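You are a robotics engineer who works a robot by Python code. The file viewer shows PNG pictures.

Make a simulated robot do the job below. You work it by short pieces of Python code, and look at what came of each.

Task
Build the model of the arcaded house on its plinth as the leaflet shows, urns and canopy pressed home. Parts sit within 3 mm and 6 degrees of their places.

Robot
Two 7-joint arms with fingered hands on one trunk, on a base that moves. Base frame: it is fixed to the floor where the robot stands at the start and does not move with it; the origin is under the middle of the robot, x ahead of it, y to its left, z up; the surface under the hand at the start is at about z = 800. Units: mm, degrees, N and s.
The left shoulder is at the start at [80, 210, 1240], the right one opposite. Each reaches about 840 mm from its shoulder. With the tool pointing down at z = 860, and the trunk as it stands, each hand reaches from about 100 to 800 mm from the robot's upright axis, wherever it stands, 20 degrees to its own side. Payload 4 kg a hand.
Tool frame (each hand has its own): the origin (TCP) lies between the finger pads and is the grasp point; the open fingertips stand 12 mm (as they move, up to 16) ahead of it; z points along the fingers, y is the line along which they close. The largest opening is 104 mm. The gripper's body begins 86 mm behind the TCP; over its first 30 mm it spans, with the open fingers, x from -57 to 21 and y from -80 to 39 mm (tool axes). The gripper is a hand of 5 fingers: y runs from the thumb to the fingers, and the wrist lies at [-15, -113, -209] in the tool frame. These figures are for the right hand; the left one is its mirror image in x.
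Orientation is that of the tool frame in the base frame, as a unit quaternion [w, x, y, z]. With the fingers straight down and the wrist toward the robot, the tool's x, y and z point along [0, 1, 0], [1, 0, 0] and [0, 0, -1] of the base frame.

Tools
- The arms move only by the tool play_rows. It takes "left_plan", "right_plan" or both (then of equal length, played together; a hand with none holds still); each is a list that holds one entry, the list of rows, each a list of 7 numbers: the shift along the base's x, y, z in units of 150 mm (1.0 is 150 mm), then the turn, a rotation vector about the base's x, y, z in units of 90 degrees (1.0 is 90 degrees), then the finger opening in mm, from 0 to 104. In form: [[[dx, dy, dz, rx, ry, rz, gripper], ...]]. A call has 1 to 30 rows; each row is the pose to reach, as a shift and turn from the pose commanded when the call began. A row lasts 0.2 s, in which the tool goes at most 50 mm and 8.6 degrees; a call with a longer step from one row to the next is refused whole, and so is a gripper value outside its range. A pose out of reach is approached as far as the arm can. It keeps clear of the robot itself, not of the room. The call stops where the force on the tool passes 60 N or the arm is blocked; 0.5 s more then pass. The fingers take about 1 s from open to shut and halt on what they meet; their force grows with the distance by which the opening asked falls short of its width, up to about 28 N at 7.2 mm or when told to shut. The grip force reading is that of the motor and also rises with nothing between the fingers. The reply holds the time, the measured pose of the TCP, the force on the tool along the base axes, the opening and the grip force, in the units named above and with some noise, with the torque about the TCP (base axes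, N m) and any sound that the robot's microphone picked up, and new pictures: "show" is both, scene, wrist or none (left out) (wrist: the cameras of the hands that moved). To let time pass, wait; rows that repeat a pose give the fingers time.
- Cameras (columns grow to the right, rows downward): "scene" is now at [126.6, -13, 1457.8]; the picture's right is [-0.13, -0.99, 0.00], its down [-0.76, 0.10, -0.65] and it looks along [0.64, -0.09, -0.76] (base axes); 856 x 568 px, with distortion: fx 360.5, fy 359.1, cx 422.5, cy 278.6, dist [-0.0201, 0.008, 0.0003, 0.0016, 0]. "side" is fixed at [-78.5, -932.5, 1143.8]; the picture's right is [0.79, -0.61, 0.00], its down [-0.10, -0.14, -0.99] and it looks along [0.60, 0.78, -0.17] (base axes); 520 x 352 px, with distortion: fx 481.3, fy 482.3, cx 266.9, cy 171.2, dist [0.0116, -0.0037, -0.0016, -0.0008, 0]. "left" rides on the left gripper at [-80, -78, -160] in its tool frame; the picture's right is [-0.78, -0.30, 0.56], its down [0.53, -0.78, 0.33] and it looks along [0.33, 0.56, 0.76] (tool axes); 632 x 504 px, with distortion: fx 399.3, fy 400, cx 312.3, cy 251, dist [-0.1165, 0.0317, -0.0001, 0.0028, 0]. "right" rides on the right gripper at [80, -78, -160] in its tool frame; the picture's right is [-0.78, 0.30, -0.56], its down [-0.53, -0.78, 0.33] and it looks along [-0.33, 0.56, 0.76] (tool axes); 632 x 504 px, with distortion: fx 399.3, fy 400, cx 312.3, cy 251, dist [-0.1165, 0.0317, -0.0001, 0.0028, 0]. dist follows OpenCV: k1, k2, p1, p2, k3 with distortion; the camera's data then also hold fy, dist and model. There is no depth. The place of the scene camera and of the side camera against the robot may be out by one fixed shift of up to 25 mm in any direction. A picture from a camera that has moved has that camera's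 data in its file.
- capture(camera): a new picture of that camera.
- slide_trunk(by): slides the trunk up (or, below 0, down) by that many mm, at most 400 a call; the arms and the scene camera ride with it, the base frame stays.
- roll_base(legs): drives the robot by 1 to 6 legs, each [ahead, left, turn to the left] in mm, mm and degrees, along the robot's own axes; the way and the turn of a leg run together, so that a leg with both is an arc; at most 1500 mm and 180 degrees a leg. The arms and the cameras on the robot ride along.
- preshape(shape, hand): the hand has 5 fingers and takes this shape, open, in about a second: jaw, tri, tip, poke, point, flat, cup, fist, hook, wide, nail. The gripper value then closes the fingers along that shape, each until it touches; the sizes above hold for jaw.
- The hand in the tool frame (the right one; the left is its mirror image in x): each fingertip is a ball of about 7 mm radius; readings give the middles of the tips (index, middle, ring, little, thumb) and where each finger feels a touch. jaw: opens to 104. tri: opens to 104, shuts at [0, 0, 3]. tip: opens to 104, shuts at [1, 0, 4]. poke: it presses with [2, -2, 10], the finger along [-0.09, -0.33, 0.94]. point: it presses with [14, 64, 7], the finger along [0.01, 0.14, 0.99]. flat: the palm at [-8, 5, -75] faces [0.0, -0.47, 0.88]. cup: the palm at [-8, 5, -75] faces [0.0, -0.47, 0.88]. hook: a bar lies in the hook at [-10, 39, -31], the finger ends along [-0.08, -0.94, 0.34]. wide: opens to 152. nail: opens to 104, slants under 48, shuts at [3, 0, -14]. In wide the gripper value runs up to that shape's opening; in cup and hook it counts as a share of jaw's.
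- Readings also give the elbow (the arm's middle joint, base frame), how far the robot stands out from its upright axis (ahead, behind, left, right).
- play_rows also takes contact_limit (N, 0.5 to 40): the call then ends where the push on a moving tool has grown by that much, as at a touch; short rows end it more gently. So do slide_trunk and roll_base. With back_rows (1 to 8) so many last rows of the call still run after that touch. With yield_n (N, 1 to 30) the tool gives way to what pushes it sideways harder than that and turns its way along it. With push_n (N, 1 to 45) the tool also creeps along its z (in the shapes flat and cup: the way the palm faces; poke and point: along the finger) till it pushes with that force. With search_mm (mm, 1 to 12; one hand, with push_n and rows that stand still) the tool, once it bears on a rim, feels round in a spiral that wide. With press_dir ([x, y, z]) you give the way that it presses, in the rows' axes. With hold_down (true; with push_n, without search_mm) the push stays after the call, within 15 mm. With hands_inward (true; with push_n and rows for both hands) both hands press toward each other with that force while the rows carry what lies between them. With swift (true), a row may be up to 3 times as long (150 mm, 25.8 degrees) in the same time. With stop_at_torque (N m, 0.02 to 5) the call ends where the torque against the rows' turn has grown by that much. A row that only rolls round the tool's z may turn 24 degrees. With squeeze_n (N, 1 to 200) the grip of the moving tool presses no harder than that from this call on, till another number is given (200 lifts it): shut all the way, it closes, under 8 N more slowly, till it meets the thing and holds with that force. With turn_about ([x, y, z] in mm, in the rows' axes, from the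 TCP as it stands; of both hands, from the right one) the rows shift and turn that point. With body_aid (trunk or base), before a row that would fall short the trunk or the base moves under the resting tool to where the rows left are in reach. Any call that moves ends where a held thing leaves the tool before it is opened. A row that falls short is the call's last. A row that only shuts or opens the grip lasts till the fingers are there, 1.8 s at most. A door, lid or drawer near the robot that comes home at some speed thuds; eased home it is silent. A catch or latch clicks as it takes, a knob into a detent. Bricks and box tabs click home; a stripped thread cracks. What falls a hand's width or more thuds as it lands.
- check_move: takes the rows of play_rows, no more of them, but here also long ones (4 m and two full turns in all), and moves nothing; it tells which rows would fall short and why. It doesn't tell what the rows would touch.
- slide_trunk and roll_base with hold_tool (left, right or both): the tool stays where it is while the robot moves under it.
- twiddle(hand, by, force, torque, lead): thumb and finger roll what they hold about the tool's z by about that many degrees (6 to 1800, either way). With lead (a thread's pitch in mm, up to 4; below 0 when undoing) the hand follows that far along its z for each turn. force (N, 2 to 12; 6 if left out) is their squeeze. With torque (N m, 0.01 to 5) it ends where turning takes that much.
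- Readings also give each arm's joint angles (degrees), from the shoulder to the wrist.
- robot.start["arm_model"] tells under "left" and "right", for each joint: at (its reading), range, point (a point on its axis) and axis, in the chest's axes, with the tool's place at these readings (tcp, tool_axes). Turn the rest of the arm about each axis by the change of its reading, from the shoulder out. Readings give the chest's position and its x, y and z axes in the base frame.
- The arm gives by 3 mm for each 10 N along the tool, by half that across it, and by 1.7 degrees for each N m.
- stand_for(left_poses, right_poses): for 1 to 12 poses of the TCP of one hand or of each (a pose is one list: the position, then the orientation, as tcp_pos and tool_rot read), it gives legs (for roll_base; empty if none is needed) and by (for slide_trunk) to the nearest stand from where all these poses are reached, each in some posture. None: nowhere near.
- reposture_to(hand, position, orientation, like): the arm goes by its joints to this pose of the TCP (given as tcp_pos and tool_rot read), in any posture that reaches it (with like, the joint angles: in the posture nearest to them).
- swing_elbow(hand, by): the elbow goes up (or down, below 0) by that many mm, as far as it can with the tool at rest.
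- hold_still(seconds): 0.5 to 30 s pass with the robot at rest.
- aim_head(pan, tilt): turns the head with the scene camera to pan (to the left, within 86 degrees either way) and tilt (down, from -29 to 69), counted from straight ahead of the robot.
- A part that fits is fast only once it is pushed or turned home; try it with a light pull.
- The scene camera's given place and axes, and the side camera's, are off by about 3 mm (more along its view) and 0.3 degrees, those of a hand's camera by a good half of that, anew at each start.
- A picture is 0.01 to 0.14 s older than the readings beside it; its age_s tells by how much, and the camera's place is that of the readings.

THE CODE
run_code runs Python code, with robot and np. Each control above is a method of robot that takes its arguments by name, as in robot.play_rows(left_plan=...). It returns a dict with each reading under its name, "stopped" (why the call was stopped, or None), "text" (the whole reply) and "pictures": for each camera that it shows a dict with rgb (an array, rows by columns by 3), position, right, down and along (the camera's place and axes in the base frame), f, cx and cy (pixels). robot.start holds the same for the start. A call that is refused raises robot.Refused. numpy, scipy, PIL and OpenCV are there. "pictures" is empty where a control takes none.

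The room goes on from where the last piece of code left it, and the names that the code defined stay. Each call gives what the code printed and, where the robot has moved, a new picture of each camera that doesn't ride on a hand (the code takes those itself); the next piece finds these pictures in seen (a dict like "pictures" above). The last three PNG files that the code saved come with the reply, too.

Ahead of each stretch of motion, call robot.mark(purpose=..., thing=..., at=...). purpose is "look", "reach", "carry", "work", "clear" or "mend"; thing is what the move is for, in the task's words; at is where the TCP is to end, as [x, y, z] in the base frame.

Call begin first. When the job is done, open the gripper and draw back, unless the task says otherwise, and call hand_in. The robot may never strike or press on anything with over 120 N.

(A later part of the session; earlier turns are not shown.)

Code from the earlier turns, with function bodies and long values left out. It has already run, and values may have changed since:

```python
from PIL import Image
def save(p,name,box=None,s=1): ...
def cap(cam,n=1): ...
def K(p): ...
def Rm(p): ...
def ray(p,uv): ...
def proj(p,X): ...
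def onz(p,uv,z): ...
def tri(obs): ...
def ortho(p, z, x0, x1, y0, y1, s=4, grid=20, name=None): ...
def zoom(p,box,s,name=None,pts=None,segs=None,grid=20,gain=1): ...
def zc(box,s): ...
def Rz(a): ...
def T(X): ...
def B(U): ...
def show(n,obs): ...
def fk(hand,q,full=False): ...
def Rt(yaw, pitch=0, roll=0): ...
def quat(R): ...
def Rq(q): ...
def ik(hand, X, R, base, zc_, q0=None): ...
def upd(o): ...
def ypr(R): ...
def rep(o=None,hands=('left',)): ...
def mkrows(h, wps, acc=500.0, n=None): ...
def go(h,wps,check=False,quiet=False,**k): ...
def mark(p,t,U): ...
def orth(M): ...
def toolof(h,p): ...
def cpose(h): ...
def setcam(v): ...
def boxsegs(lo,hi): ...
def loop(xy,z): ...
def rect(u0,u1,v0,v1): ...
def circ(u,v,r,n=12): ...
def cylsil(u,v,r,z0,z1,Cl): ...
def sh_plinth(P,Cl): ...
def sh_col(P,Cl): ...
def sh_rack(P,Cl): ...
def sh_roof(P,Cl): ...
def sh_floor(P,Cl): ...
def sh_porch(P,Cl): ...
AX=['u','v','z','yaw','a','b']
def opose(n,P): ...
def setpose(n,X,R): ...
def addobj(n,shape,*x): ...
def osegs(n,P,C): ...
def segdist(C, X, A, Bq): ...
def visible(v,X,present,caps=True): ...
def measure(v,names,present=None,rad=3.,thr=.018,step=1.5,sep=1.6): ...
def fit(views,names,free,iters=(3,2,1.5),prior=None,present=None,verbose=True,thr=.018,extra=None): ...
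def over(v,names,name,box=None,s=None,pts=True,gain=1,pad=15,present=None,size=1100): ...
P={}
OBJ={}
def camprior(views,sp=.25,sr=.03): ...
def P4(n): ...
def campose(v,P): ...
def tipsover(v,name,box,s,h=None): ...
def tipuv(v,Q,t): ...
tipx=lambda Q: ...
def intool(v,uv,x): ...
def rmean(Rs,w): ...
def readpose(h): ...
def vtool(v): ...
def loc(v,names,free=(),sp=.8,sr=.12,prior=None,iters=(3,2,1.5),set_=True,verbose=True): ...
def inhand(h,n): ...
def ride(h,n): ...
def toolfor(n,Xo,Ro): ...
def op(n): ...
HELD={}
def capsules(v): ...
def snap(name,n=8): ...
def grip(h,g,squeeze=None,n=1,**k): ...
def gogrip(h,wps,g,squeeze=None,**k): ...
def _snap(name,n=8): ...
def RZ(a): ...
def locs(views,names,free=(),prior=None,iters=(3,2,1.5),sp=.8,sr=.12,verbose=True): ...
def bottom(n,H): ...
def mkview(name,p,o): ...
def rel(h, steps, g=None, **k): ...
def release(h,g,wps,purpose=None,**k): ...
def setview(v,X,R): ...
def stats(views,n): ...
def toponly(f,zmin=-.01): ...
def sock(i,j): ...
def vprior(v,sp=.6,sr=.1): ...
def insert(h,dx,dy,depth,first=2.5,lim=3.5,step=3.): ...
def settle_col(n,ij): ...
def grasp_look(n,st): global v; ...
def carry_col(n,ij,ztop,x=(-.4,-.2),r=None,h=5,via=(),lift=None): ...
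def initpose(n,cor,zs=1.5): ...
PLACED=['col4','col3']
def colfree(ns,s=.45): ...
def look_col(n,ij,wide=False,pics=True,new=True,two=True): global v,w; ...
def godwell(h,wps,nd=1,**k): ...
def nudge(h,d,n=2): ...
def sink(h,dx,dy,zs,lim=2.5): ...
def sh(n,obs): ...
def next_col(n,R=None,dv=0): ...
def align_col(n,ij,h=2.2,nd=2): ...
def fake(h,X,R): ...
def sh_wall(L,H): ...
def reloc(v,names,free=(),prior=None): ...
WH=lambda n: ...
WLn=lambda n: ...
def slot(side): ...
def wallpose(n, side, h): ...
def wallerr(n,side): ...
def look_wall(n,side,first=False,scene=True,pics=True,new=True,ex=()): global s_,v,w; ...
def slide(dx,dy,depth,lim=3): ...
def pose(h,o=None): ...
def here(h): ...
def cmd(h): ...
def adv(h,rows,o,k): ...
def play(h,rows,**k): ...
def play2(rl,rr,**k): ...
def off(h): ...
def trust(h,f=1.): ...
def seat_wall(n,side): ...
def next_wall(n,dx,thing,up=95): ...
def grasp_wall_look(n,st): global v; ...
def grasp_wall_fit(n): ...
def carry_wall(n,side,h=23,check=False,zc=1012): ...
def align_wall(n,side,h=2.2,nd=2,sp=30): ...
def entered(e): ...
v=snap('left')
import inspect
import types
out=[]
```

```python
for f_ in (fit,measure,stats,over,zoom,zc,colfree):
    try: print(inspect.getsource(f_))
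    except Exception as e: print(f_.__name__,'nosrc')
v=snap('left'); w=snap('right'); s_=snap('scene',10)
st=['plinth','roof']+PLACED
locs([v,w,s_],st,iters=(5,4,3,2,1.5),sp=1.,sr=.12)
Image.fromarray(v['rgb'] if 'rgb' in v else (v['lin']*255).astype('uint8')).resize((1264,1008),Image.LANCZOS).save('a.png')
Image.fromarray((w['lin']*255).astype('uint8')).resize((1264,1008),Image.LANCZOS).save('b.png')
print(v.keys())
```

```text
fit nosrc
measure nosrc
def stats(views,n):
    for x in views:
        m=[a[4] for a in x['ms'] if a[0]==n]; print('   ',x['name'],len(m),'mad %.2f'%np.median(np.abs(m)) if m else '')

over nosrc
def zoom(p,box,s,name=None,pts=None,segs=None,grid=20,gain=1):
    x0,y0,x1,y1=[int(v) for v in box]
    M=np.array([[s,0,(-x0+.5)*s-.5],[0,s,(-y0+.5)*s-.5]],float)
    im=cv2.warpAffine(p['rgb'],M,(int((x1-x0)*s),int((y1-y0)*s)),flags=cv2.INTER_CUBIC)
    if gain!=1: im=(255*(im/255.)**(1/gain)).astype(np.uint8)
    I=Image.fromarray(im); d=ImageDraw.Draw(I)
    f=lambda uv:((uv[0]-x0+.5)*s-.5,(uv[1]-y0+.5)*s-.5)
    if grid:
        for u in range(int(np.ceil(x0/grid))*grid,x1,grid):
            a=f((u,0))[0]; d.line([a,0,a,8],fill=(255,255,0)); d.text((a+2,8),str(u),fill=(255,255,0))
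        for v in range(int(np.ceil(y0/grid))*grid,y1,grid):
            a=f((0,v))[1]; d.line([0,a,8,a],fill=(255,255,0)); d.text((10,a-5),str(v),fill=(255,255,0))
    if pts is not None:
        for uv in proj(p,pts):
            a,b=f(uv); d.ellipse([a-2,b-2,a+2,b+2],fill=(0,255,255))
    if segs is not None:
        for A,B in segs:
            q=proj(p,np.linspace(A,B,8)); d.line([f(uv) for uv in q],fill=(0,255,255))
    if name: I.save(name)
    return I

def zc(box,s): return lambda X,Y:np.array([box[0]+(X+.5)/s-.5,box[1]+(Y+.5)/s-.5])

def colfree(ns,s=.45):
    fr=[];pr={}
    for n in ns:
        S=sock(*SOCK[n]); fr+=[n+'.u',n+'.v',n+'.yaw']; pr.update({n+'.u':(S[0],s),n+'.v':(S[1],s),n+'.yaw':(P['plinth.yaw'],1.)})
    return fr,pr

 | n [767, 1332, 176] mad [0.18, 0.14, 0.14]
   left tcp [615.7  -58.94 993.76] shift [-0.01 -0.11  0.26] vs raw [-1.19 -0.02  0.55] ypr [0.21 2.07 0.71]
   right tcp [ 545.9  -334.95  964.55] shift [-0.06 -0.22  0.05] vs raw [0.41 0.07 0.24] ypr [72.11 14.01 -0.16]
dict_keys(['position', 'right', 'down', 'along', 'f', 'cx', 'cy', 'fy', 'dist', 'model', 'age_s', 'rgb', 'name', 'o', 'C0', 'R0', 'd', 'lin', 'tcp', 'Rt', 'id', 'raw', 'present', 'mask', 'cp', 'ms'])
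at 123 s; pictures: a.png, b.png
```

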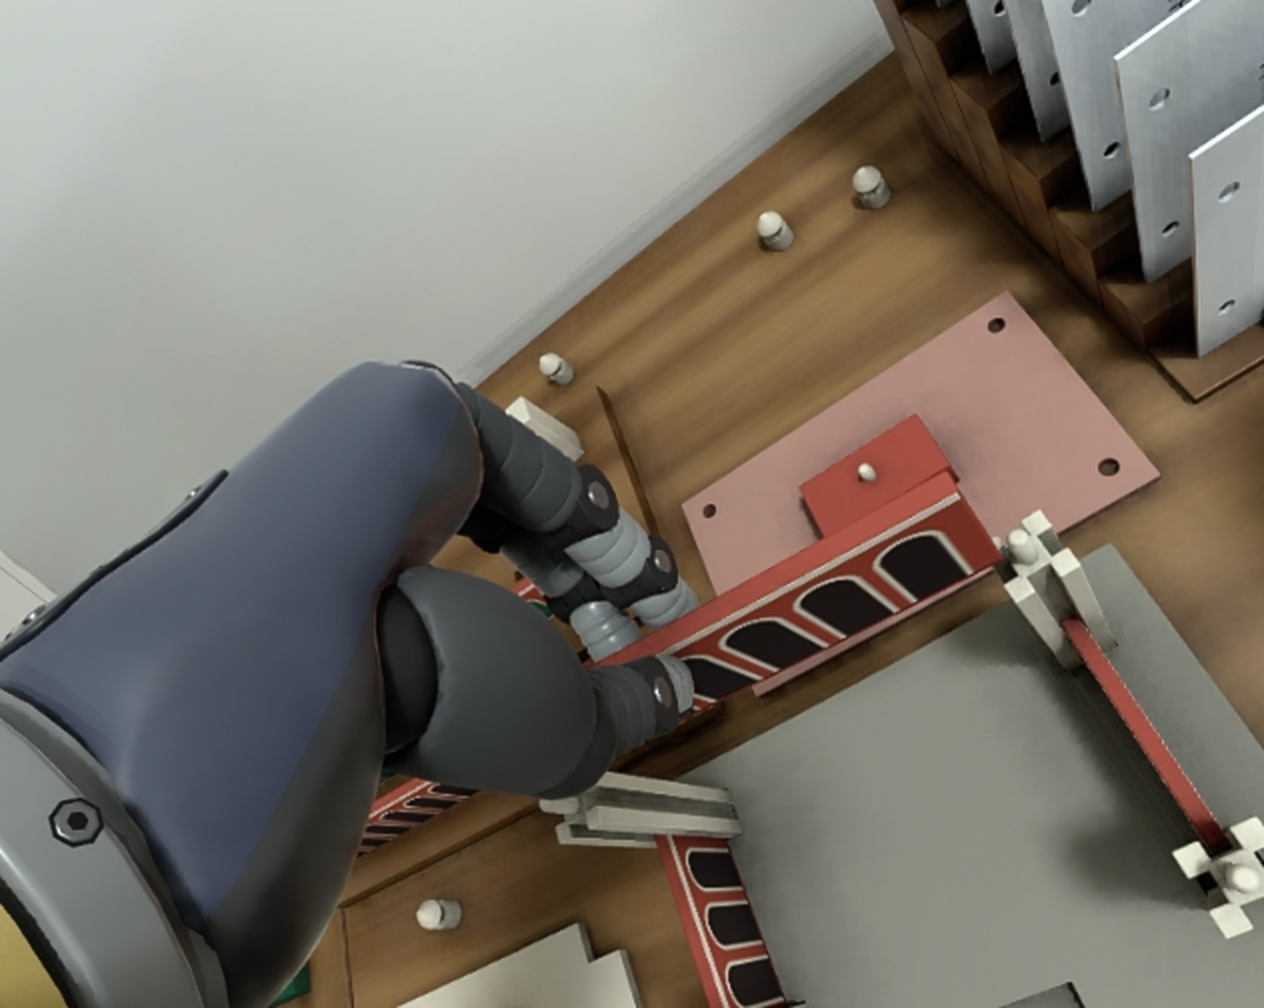

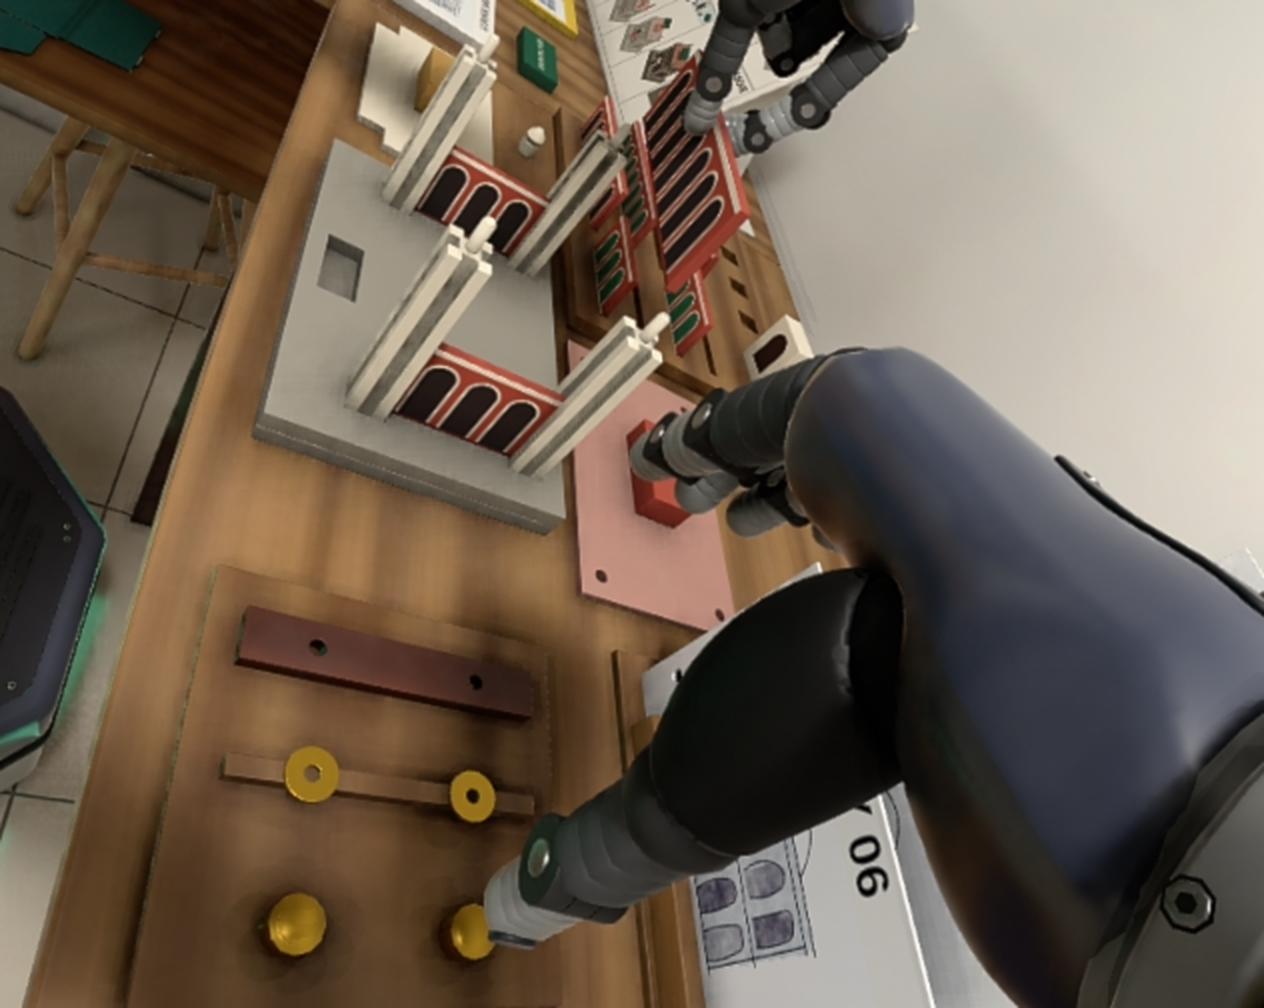

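```python
zoom(v,(280,210,520,380),5,'a.png'); zoom(w,(305,15,395,160),7,'b.png'); zoom(w,(0,0,200,120),5,'c.png',gain=1.4)
```

```text
at 123 s; pictures: a.png, b.png, c.png
```

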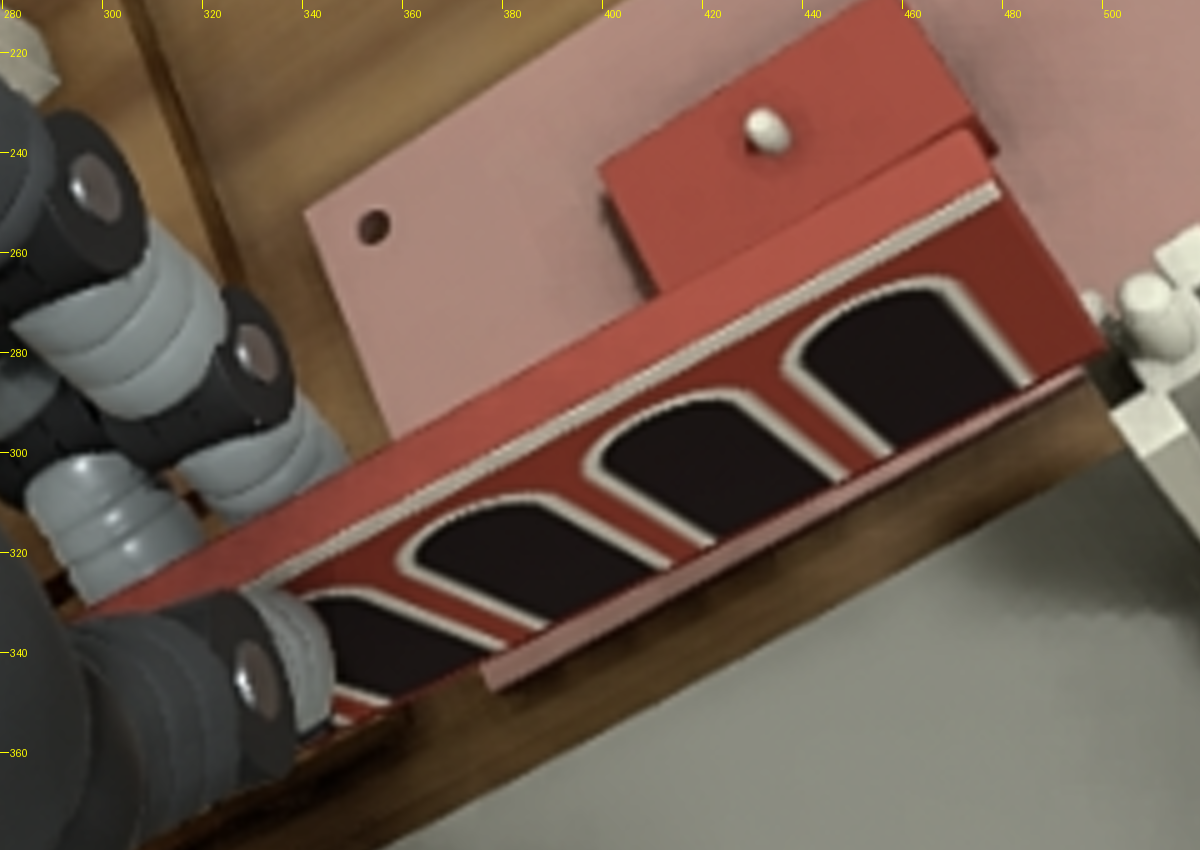

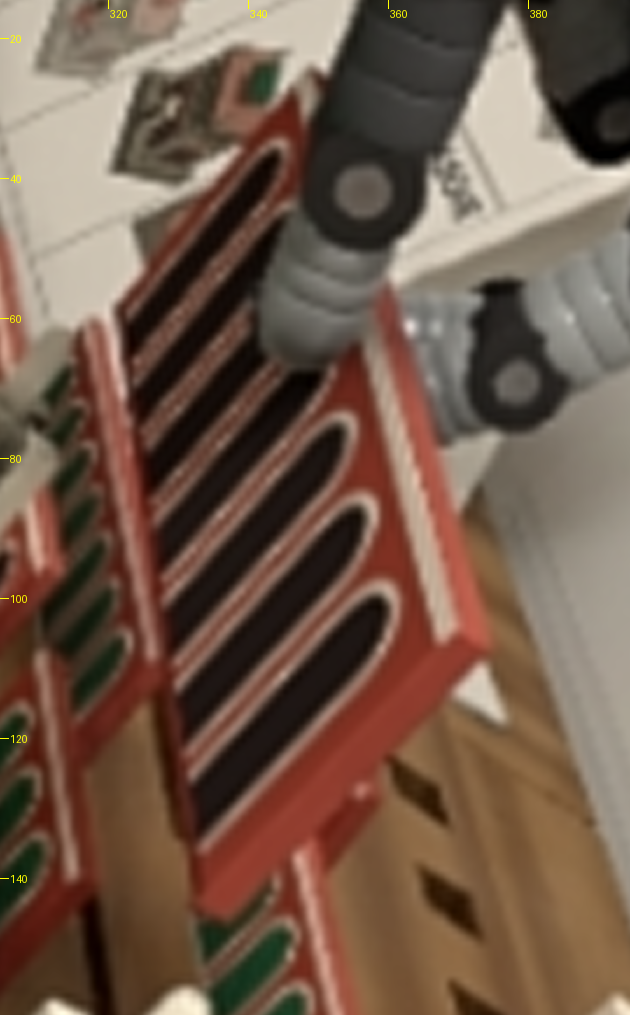

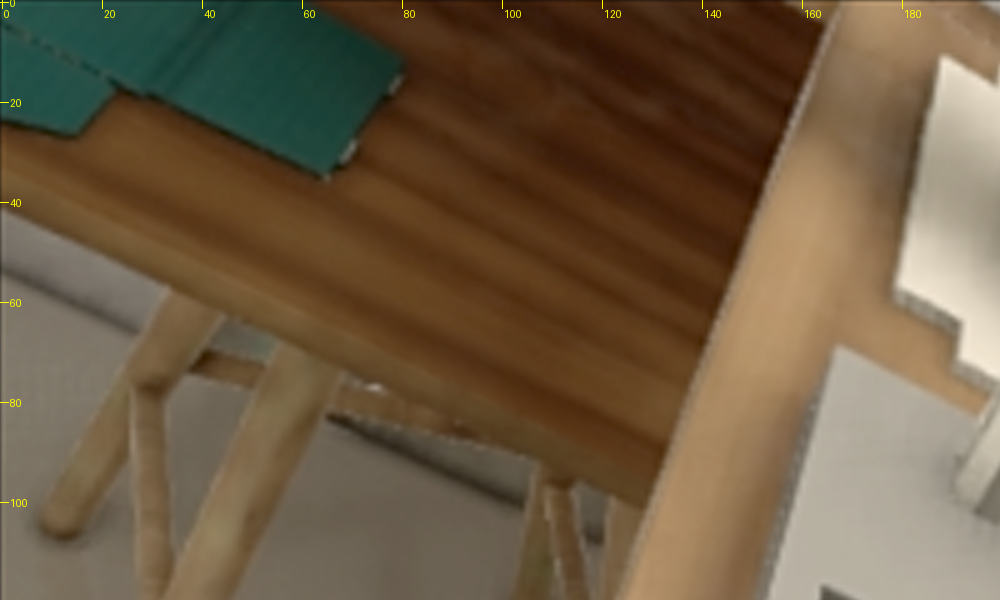

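```python
za=zc((280,210),5); zb=zc((305,15),7)
H=49.4
initpose('L3',[(v,(2.8,-78.9,0),za(965,130)),(v,(-2.8,-78.9,0),za(997,178)),(v,(-2.8,-78.9,-H),za(1105,350)),
 (w,(-2.8,-78.9,0),zb(455,640)),(w,(2.8,-78.9,0),zb(490,648)),(w,(-2.8,-78.9,-H),zb(198,912)),(w,(-2.8,78.9,-H),zb(115,308)),(w,(-2.8,78.9,0),zb(310,68))],zs=10)
ph={'L3.'+k:(None,s) for k,s in zip(AX,(.7,.7,.7,.7,.7,.7))}
fit([v,w,s_],['L3'],['L3'],iters=(2,1.5,1.2),prior=ph); stats([v,w,s_],'L3')
HELD['L3']=inhand('left','L3'); print(HELD['L3']); e=wallerr('L3','far')
over(v,['L3','col4','col1'],'a.png',box=(280,210,560,440),s=4); over(w,['L3','col4','col1'],'b.png',box=(285,15,395,190),s=6)
```

```text
init [615.36 -60.48 995.71  -2.76  -1.73   0.92] 1.271168222180279
n 279 mad 0.16 L3.u 614.94(0.12); L3.v -60.54(0.26); L3.z 996.37(0.17); L3.yaw -2.80(0.08); L3.a -1.41(0.13); L3.b 0.67(0.17)
    left 83 mad 0.19
    right 196 mad 0.14
    scene 0 
(array([-1.57, -0.68, -2.66]), array([[-0.05,  1.  ,  0.  ],
       [ 1.  ,  0.05,  0.01],
       [ 0.01,  0.  , -1.  ]]))
ends (across, along, height): -x [-3.84 -0.27 24.5 ]  +x [ 4.3  -0.51 26.5 ] yaw -2.97 lean -1.41 roll 0.67
at 123 s; pictures: a.png, b.png
```

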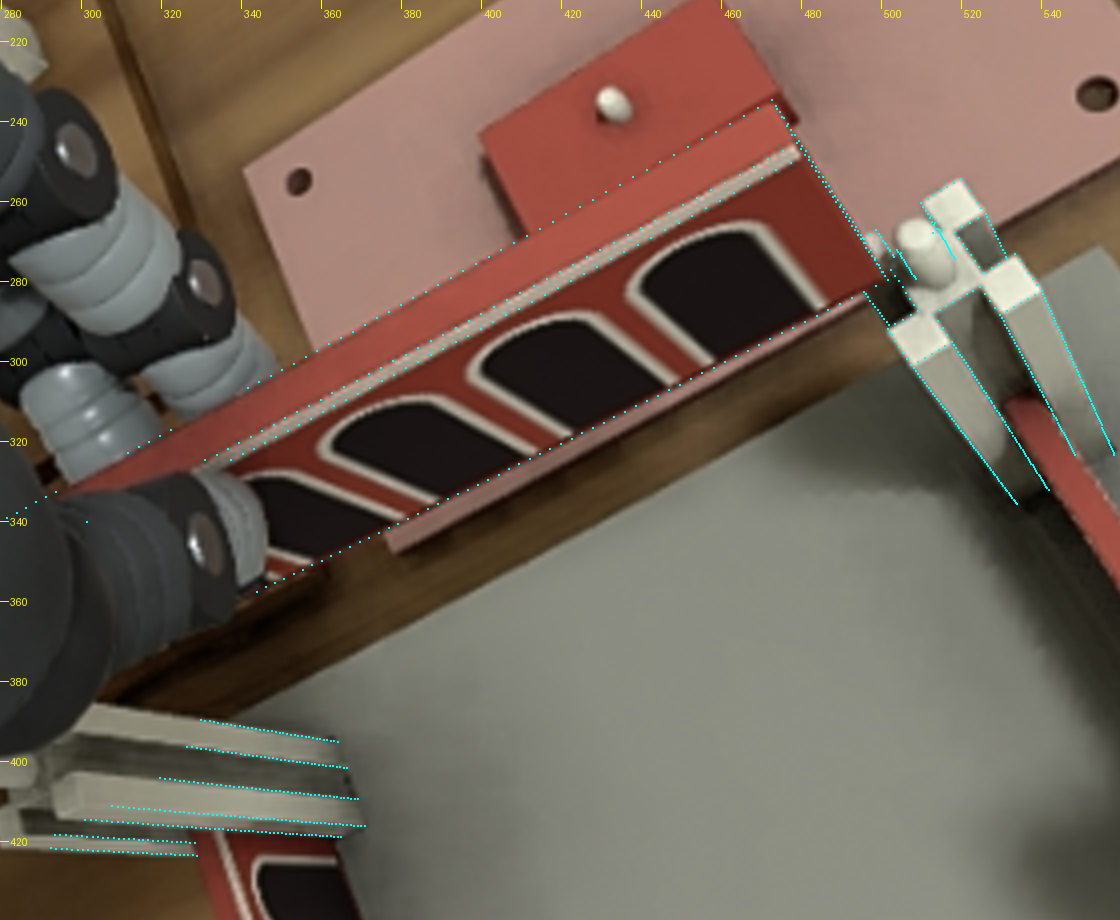

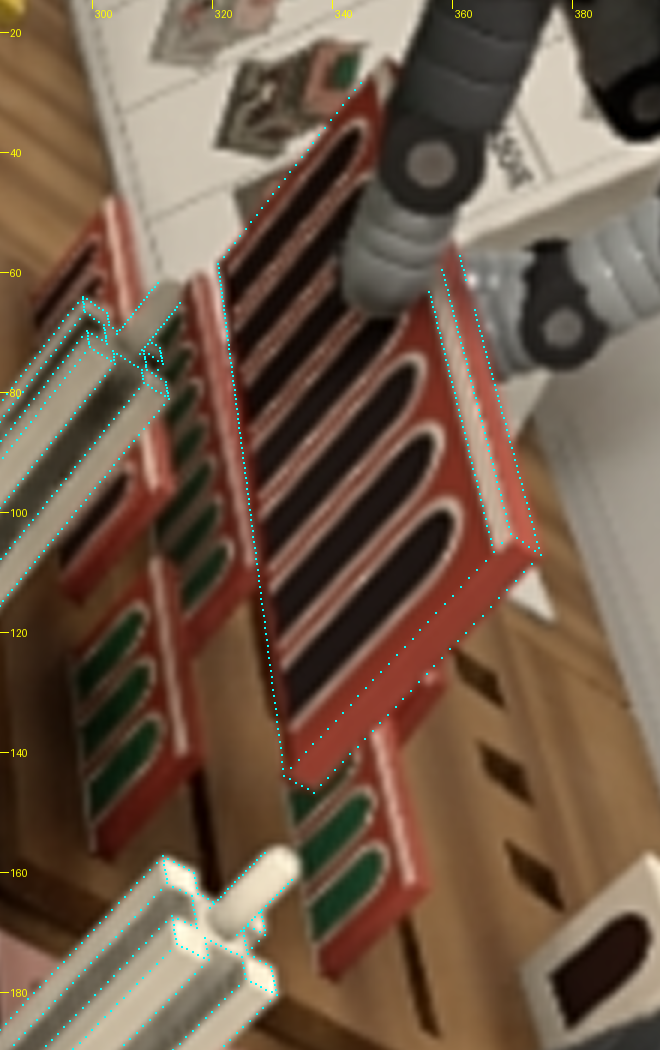

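```python
off('left'); trust('left')
mark('carry','wall',[615.9,-59,865])
align_wall('L3','far')
e=look_wall('L3','far'); off('left')
```

```text
actual-cmd [-0.18 -0.89  0.03] [ 0.3  -0.31 -0.13]
left t 124.3 uvz [617.1 -56.3 970.1] ypr [3.2 0.2 0.1] F [ 0.   0.3 -0.5] M [-0.01, 0.03, 0.01] gap 0.0 gf 13.9 stop None
    left joints allow a turn about the tool's z of: [240.0, -150.0] / left_mean force: [0.09, -0.17, -0.38] / left_touch: [[-8.5, 2.7, 4.6], [9.6, 2.5, 3.6], -, -, [1.5, -3.6, 2.9]]
target [616.57 -58.03 970.44] [3.19 0.62 0.11]
L3.u 616.00(0.20); L3.v -59.14(0.36); L3.z 972.30(0.26); L3.yaw 0.42(0.10); L3.a -0.42(0.15); L3.b -0.07(0.22); col4.u 616.28(0.09); col4.v -144.52(0.08); col4.yaw 0.86(0.25); col3.u 526.21(0.08); col3.v -145.08(0.09); col3.yaw -0.29(0.22); col2.u 525.76(0.10); col2.v 24.75(0.15); col2.yaw -0.22(0.37); col1.u 615.67(0.10); col1.v 25.28(0.14); col1.yaw -0.13(0.33) | n [865, 1477, 174] mad [0.19, 0.14, 0.13]
   left tcp [616.57 -57.86 969.92] shift [-0.01  0.01  0.12] vs raw [-0.99 -0.73 -0.3 ] ypr [3.34 0.44 0.08]
   right tcp [ 545.93 -335.1   964.66] shift [ 0.01 -0.16  0.13] vs raw [ 0.4  -0.08  0.36] ypr [72.13 14.01 -0.16]
    left 82 mad 0.19
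    right 177 mad 0.22
    scene 0 
ends (across, along, height): -x [0.69 0.43 1.42]  +x [0.1  0.43 1.41] yaw 0.22 lean -0.42 roll -0.07
inhand [-1.25 -0.63 -2.39]
actual-cmd [ 0.    0.18 -0.53] [-0.05  0.18  0.15]
at 124 s; pictures: scene, side, a.png
```

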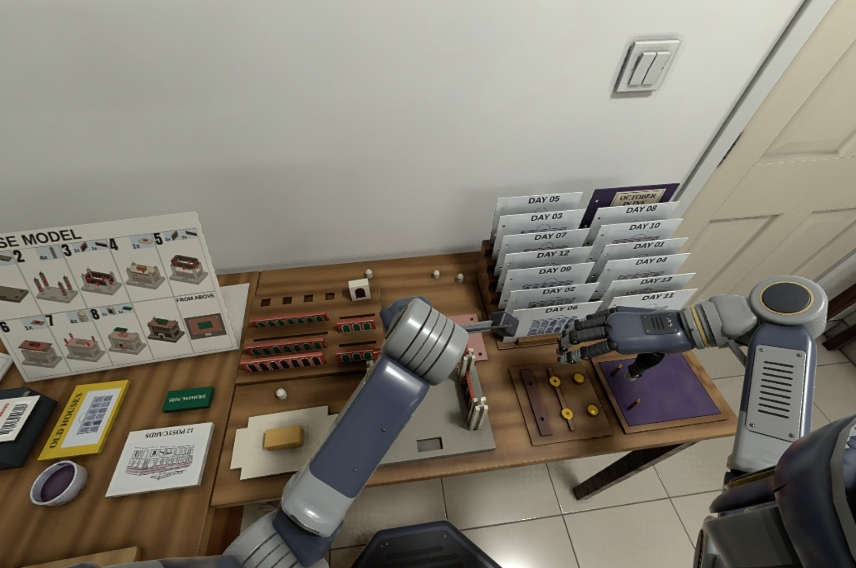

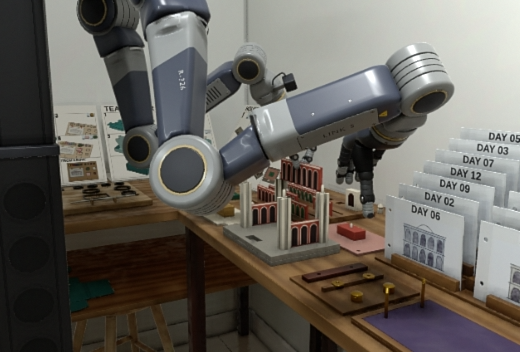

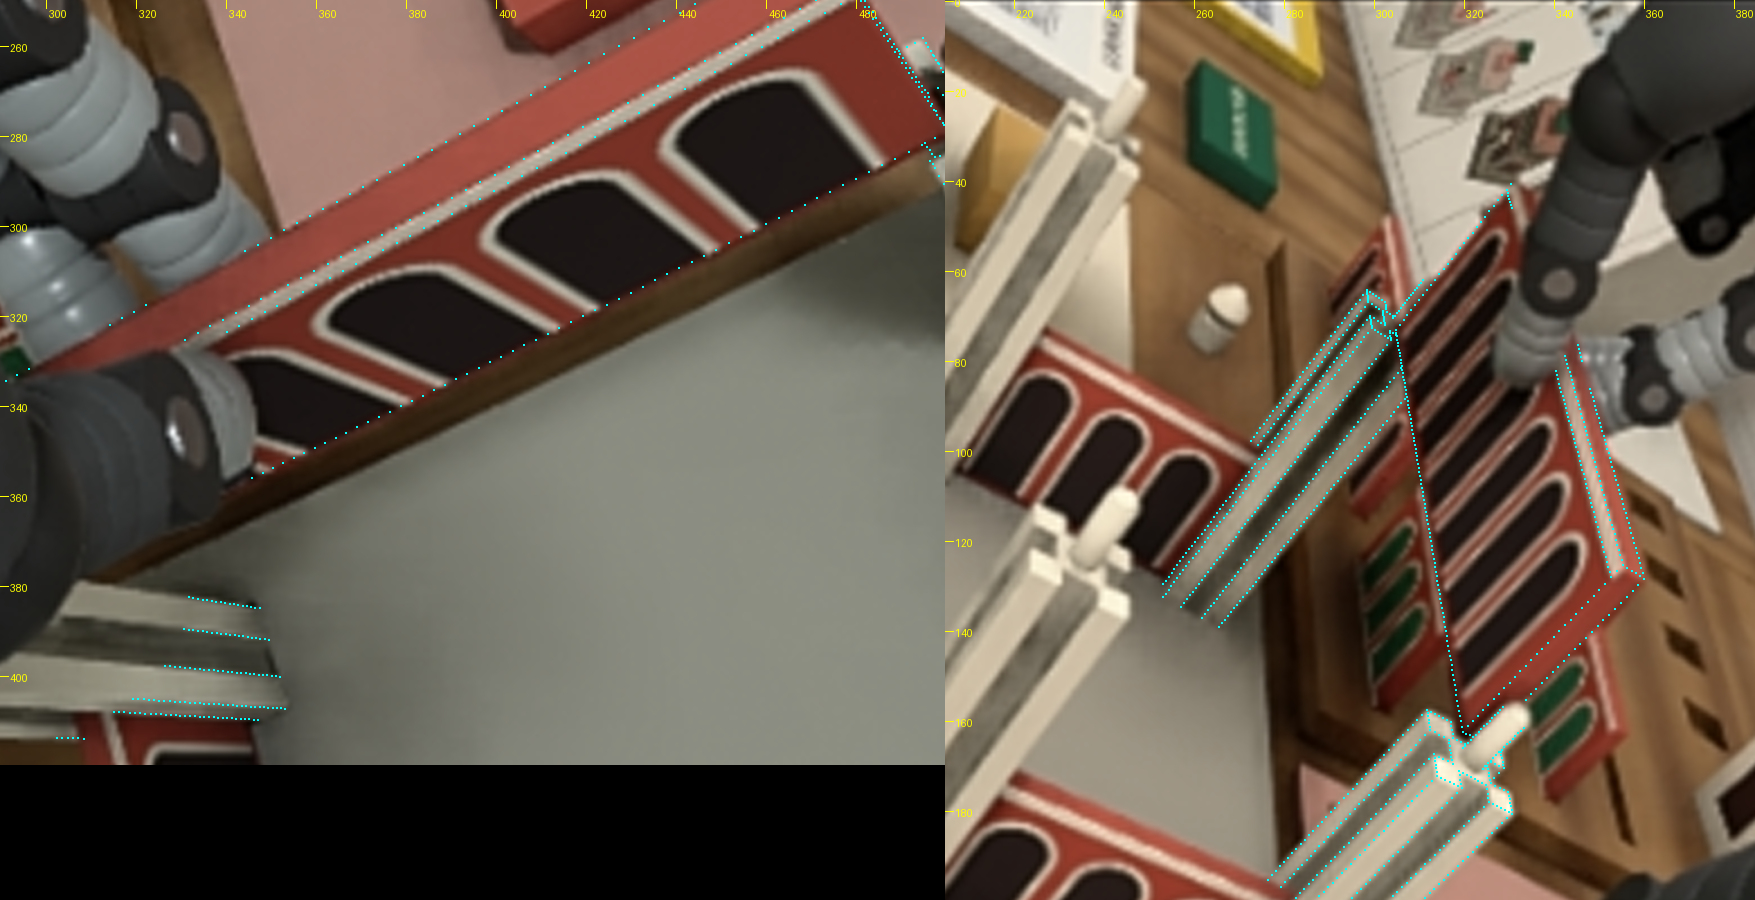

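```python
def sink2(h,dx,dy,zs,lim=2,rz=0,rx=0,ry=0): return rel(h,[(dx,dy,-z,rx,ry,rz) for z in zs],contact_limit=lim)
o=sink2('left',-.35,-.35,[.3,1.2,2.4,3.8,5.6,7.5],lim=2,rz=-.15)
e=look_wall('L3','far'); print(entered(e)); off('left')
```

```text
left t 126.0 uvz [616.7 -58.  960.4] ypr [3.2 0.3 0. ] F [-0.1 -0.   0.2] M [-0.01, -0.05, -0.01] gap 0.0 gf 13.6 stop None
    left joints allow a turn about the tool's z of: [240.0, -150.0] / left_touch: [[-9.4, 1.6, 4.4], [9.3, 3.2, 3.2], -, -, [1.1, -4.7, 3.6]]
L3.u 615.58(0.21); L3.v -59.95(0.38); L3.z 963.97(0.27); L3.yaw 0.36(0.11); L3.a -0.54(0.16); L3.b -0.06(0.23); col4.u 616.30(0.09); col4.v -144.50(0.08); col4.yaw 0.94(0.25); col3.u 526.20(0.08); col3.v -145.08(0.09); col3.yaw -0.26(0.21); col2.u 525.72(0.10); col2.v 24.76(0.15); col2.yaw -0.27(0.37); col1.u 615.61(0.10); col1.v 25.29(0.14); col1.yaw -0.16(0.34) | n [852, 1457, 168] mad [0.19, 0.14, 0.13]
   left tcp [616.22 -58.39 961.52] shift [0.   0.02 0.06] vs raw [-1.18 -0.33  0.21] ypr [3.35 0.47 0.05]
   right tcp [ 545.91 -335.15  964.73] shift [ 0.06 -0.02  0.03] vs raw [ 0.37 -0.13  0.38] ypr [72.13 14.01 -0.16]
    left 81 mad 0.18
    right 160 mad 0.23
    scene 0 
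ends (across, along, height): -x [ 0.26 -0.39 -6.92]  +x [-0.08 -0.39 -6.91] yaw 0.13 lean -0.54 roll -0.06
inhand [-1.52 -0.71 -2.46]
True
actual-cmd [-0.   -0.01 -1.43] [-0.08  0.15  0.31]
at 126 s; pictures: scene, side, a.png
```

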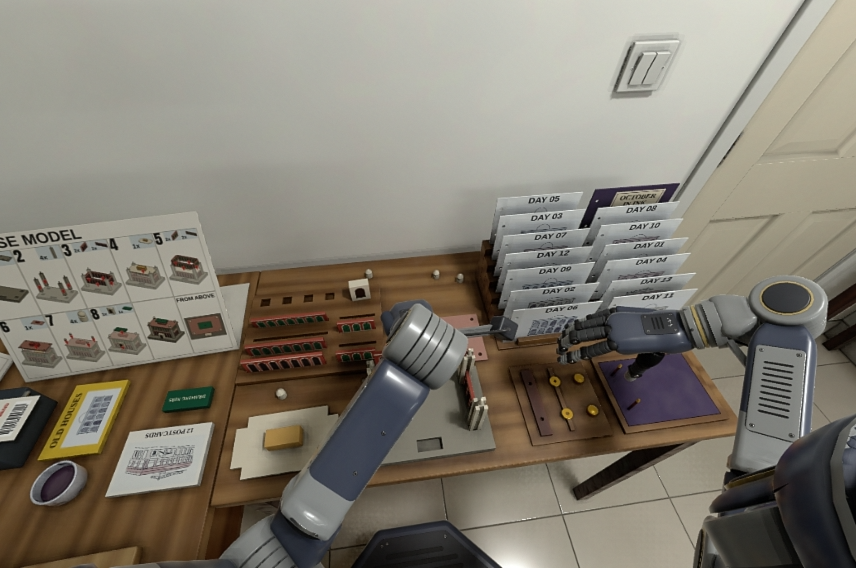

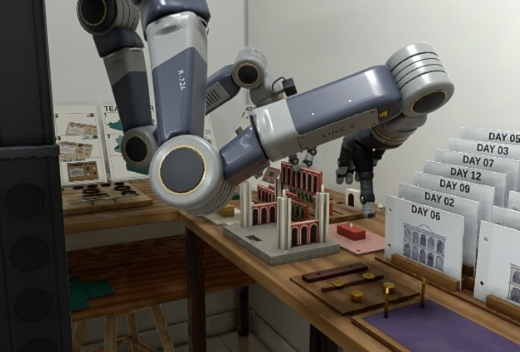

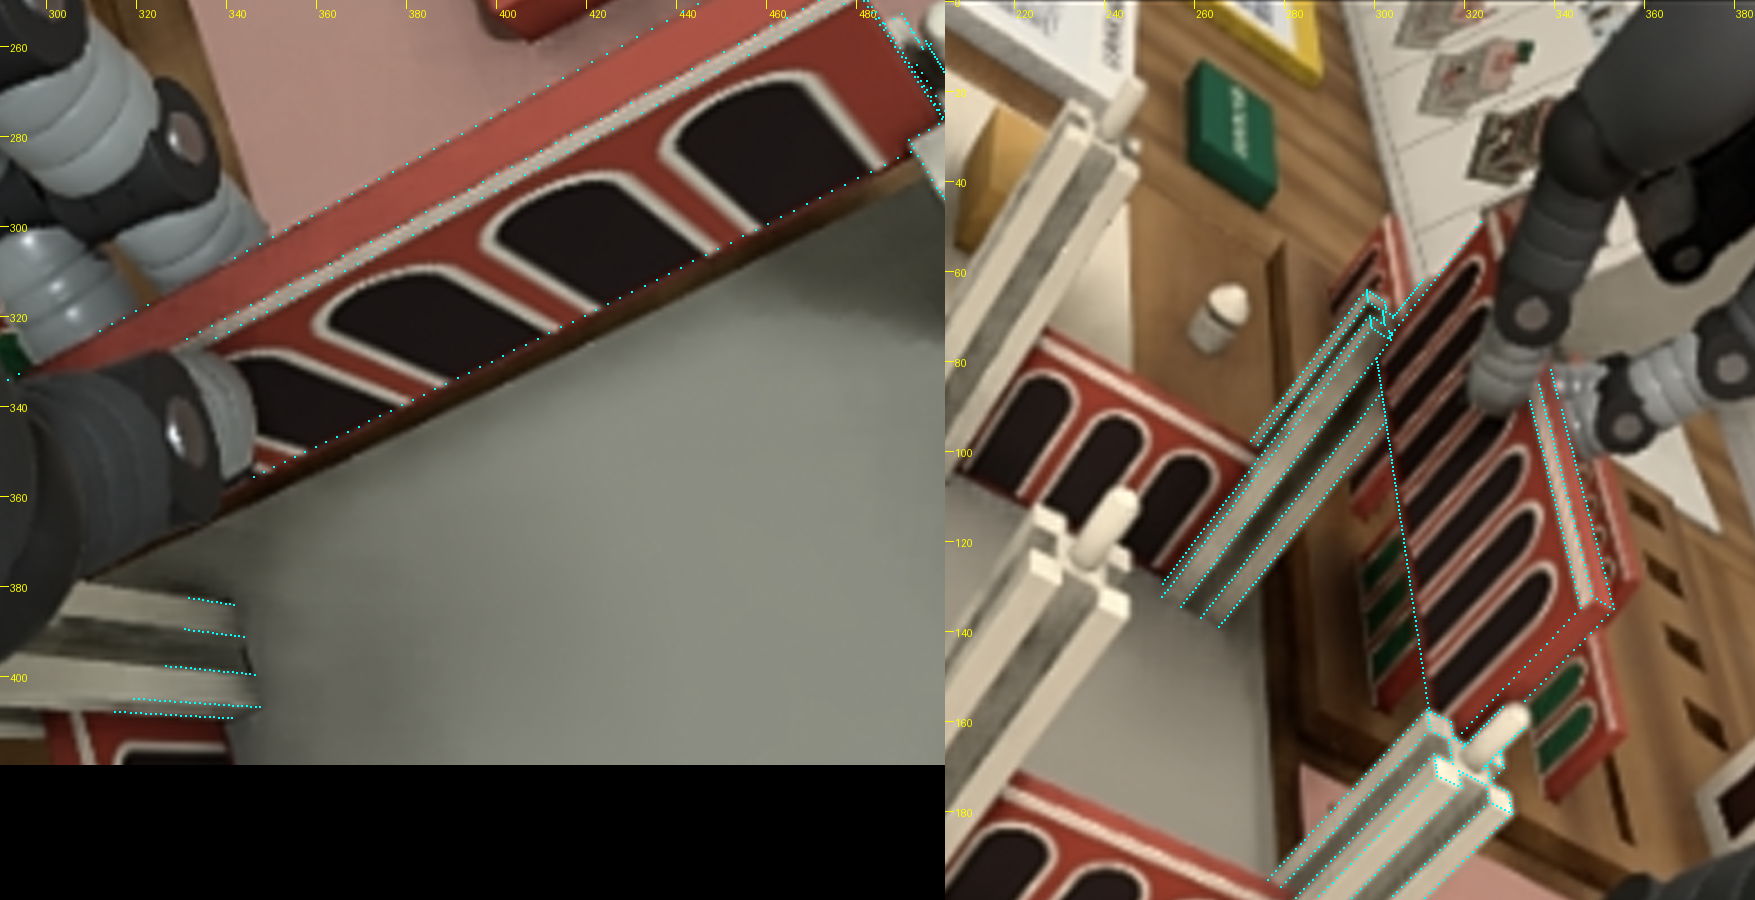

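```python
d=102.1+e[:,2].mean()+(cmd('left')[0][2]-here('left')[0][2])*.7-.6; print(d)
o=slide(0.1,0.2,d)
w=snap('right'); v=snap('left'); s_=snap('scene',10)
locs([v,w,s_],['plinth','roof']+PLACED,iters=(4,3,2,1.5),sp=1.,sr=.12); ride('left','L3')
ph={'L3.'+k:(None,s) for k,s in zip(AX,(.7,.7,1,.7,.7,.7))}
fit([v,w],['L3'],['L3'],iters=(2.5,2,1.5),prior=ph); wallerr('L3','far')
over(w,['L3','col4','col1'],'a.png',box=(185,40,365,280),s=4)
```

```text
95.58216081825272
left t 130.6 uvz [616.1 -58.4 866.9] ypr [3.2 0.3 0.2] F [0.3 0.7 0.9] M [0.02, -0.03, 0.03] gap 0.0 gf 13.9 stop None
    left joints allow a turn about the tool's z of: [220.0, -140.0] / left_touch: [[-9.3, 1.4, 3.8], [9.0, 2.7, 4.1], -, -, [1.0, -4.3, 3.4]]
 | n [599, 1118, 200] mad [0.41, 0.18, 0.09]
   left tcp [615.31 -57.93 867.94] shift [-0.96  0.36  0.98] vs raw [-0.91  0.47  1.37] ypr [3.46 0.28 0.13]
   right tcp [ 545.52 -335.93  965.68] shift [-0.39 -0.78  0.95] vs raw [ 0.12 -1.18  1.18] ypr [72.11 13.99 -0.16]
n 150 mad 0.19 L3.u 614.77(0.26); L3.v -59.50(0.70); L3.z 870.06(0.47); L3.yaw 0.47(0.26); L3.a -0.45(0.16); L3.b 0.46(0.54)
ends (across, along, height): -x [  -0.46    0.51 -101.55]  +x [  -1.14    0.51 -100.1 ] yaw 0.24 lean -0.45 roll 0.46
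at 131 s; pictures: scene, side, a.png
```

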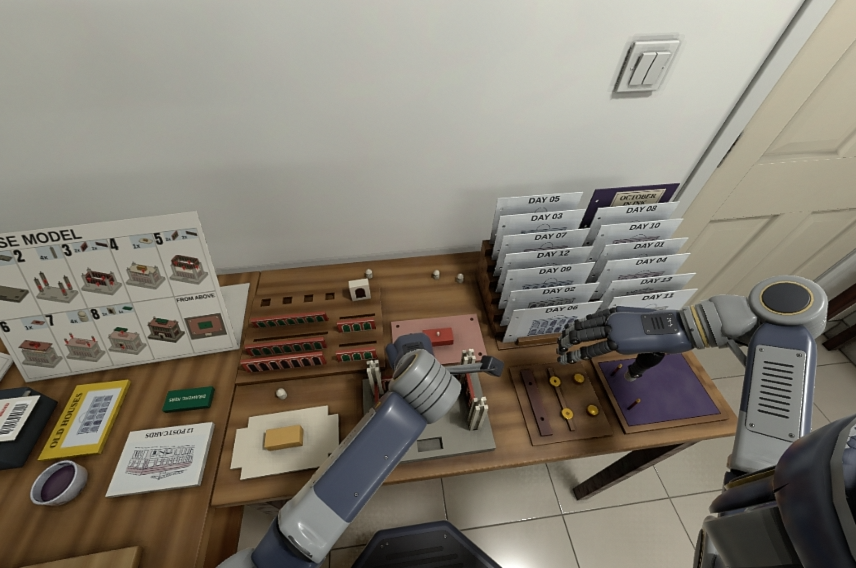

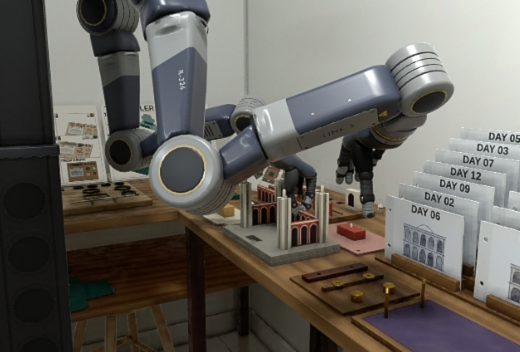

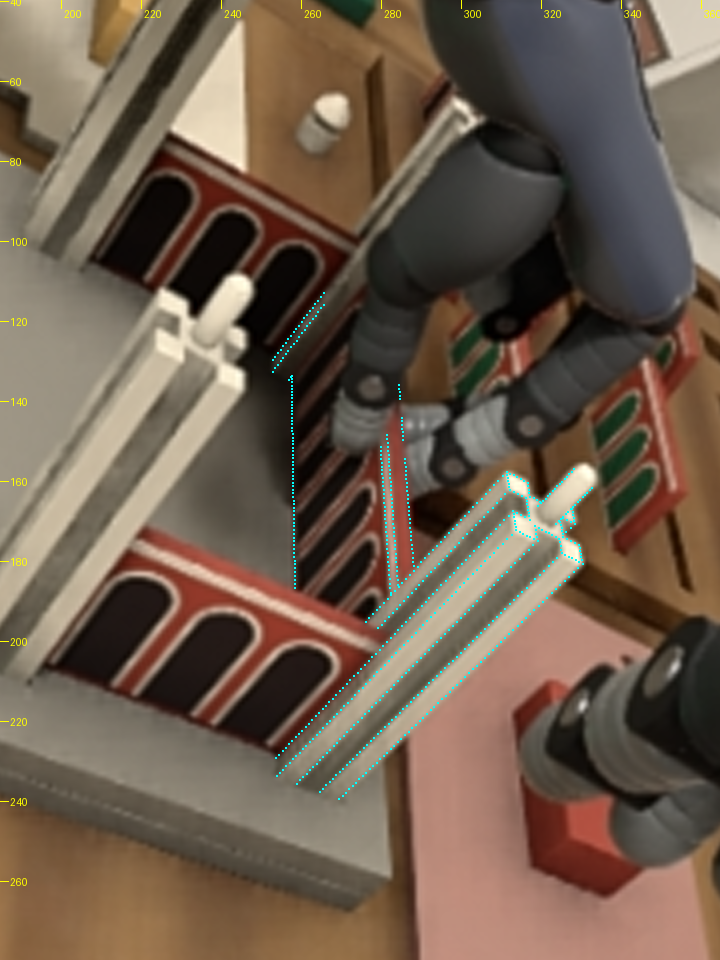

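```python
seat_wall('L3','far')
next_wall('L1',0,'long wall')
v=snap('left'); reloc(v,['rack','L2','S1','S3','floor','porch']); off('left')
grasp_wall_fit('L1')
over(v,['L1','L2','L4','S1','S3','rack'],'a.png',box=(200,150,600,480),s=3)
```

```text
19
left t 137.4 uvz [691.  209.6 849.2] ypr [-0.1 -0.1 -0.3] F [ 0.7 -1.1  1.8] M [-0.04, -0.02, 0.01] gap 0.9 gf 13.9 stop None
    left joints allow a turn about the tool's z of: [180.0, -180.0] / left_touch: [[-8.8, 2.1, 4.3], [8.8, 1.5, 3.9], -, -, [0.2, -3.6, 2.7]]
[[-8.8, 6.9, 4.5], [9.0, 8.2, 3.1], [24.3, -6.5, -56.2], [35.5, -9.7, -61.1], [-0.3, -8.1, 3.2]] [-0.45 -0.25 -0.17]
 | n [476] mad [0.21]
   left tcp [691.95 209.55 849.3 ] shift [-0.03  0.   -0.01] vs raw [ 0.29 -0.17 -0.27] ypr [ 0.04 -0.09 -0.27]
actual-cmd [-0.15 -0.42 -0.44] [-0.27  0.09  0.04]
n 65 mad 0.08 L1.u 691.24(0.18); L1.v 209.70(0.27); L1.z 853.46(0.30); L1.yaw -0.16(0.19); L1.a 1.29(2.02); L1.b -0.03(0.29)
[ 0.13 -0.72 -4.16]
at 137 s; pictures: scene, side, a.png
```

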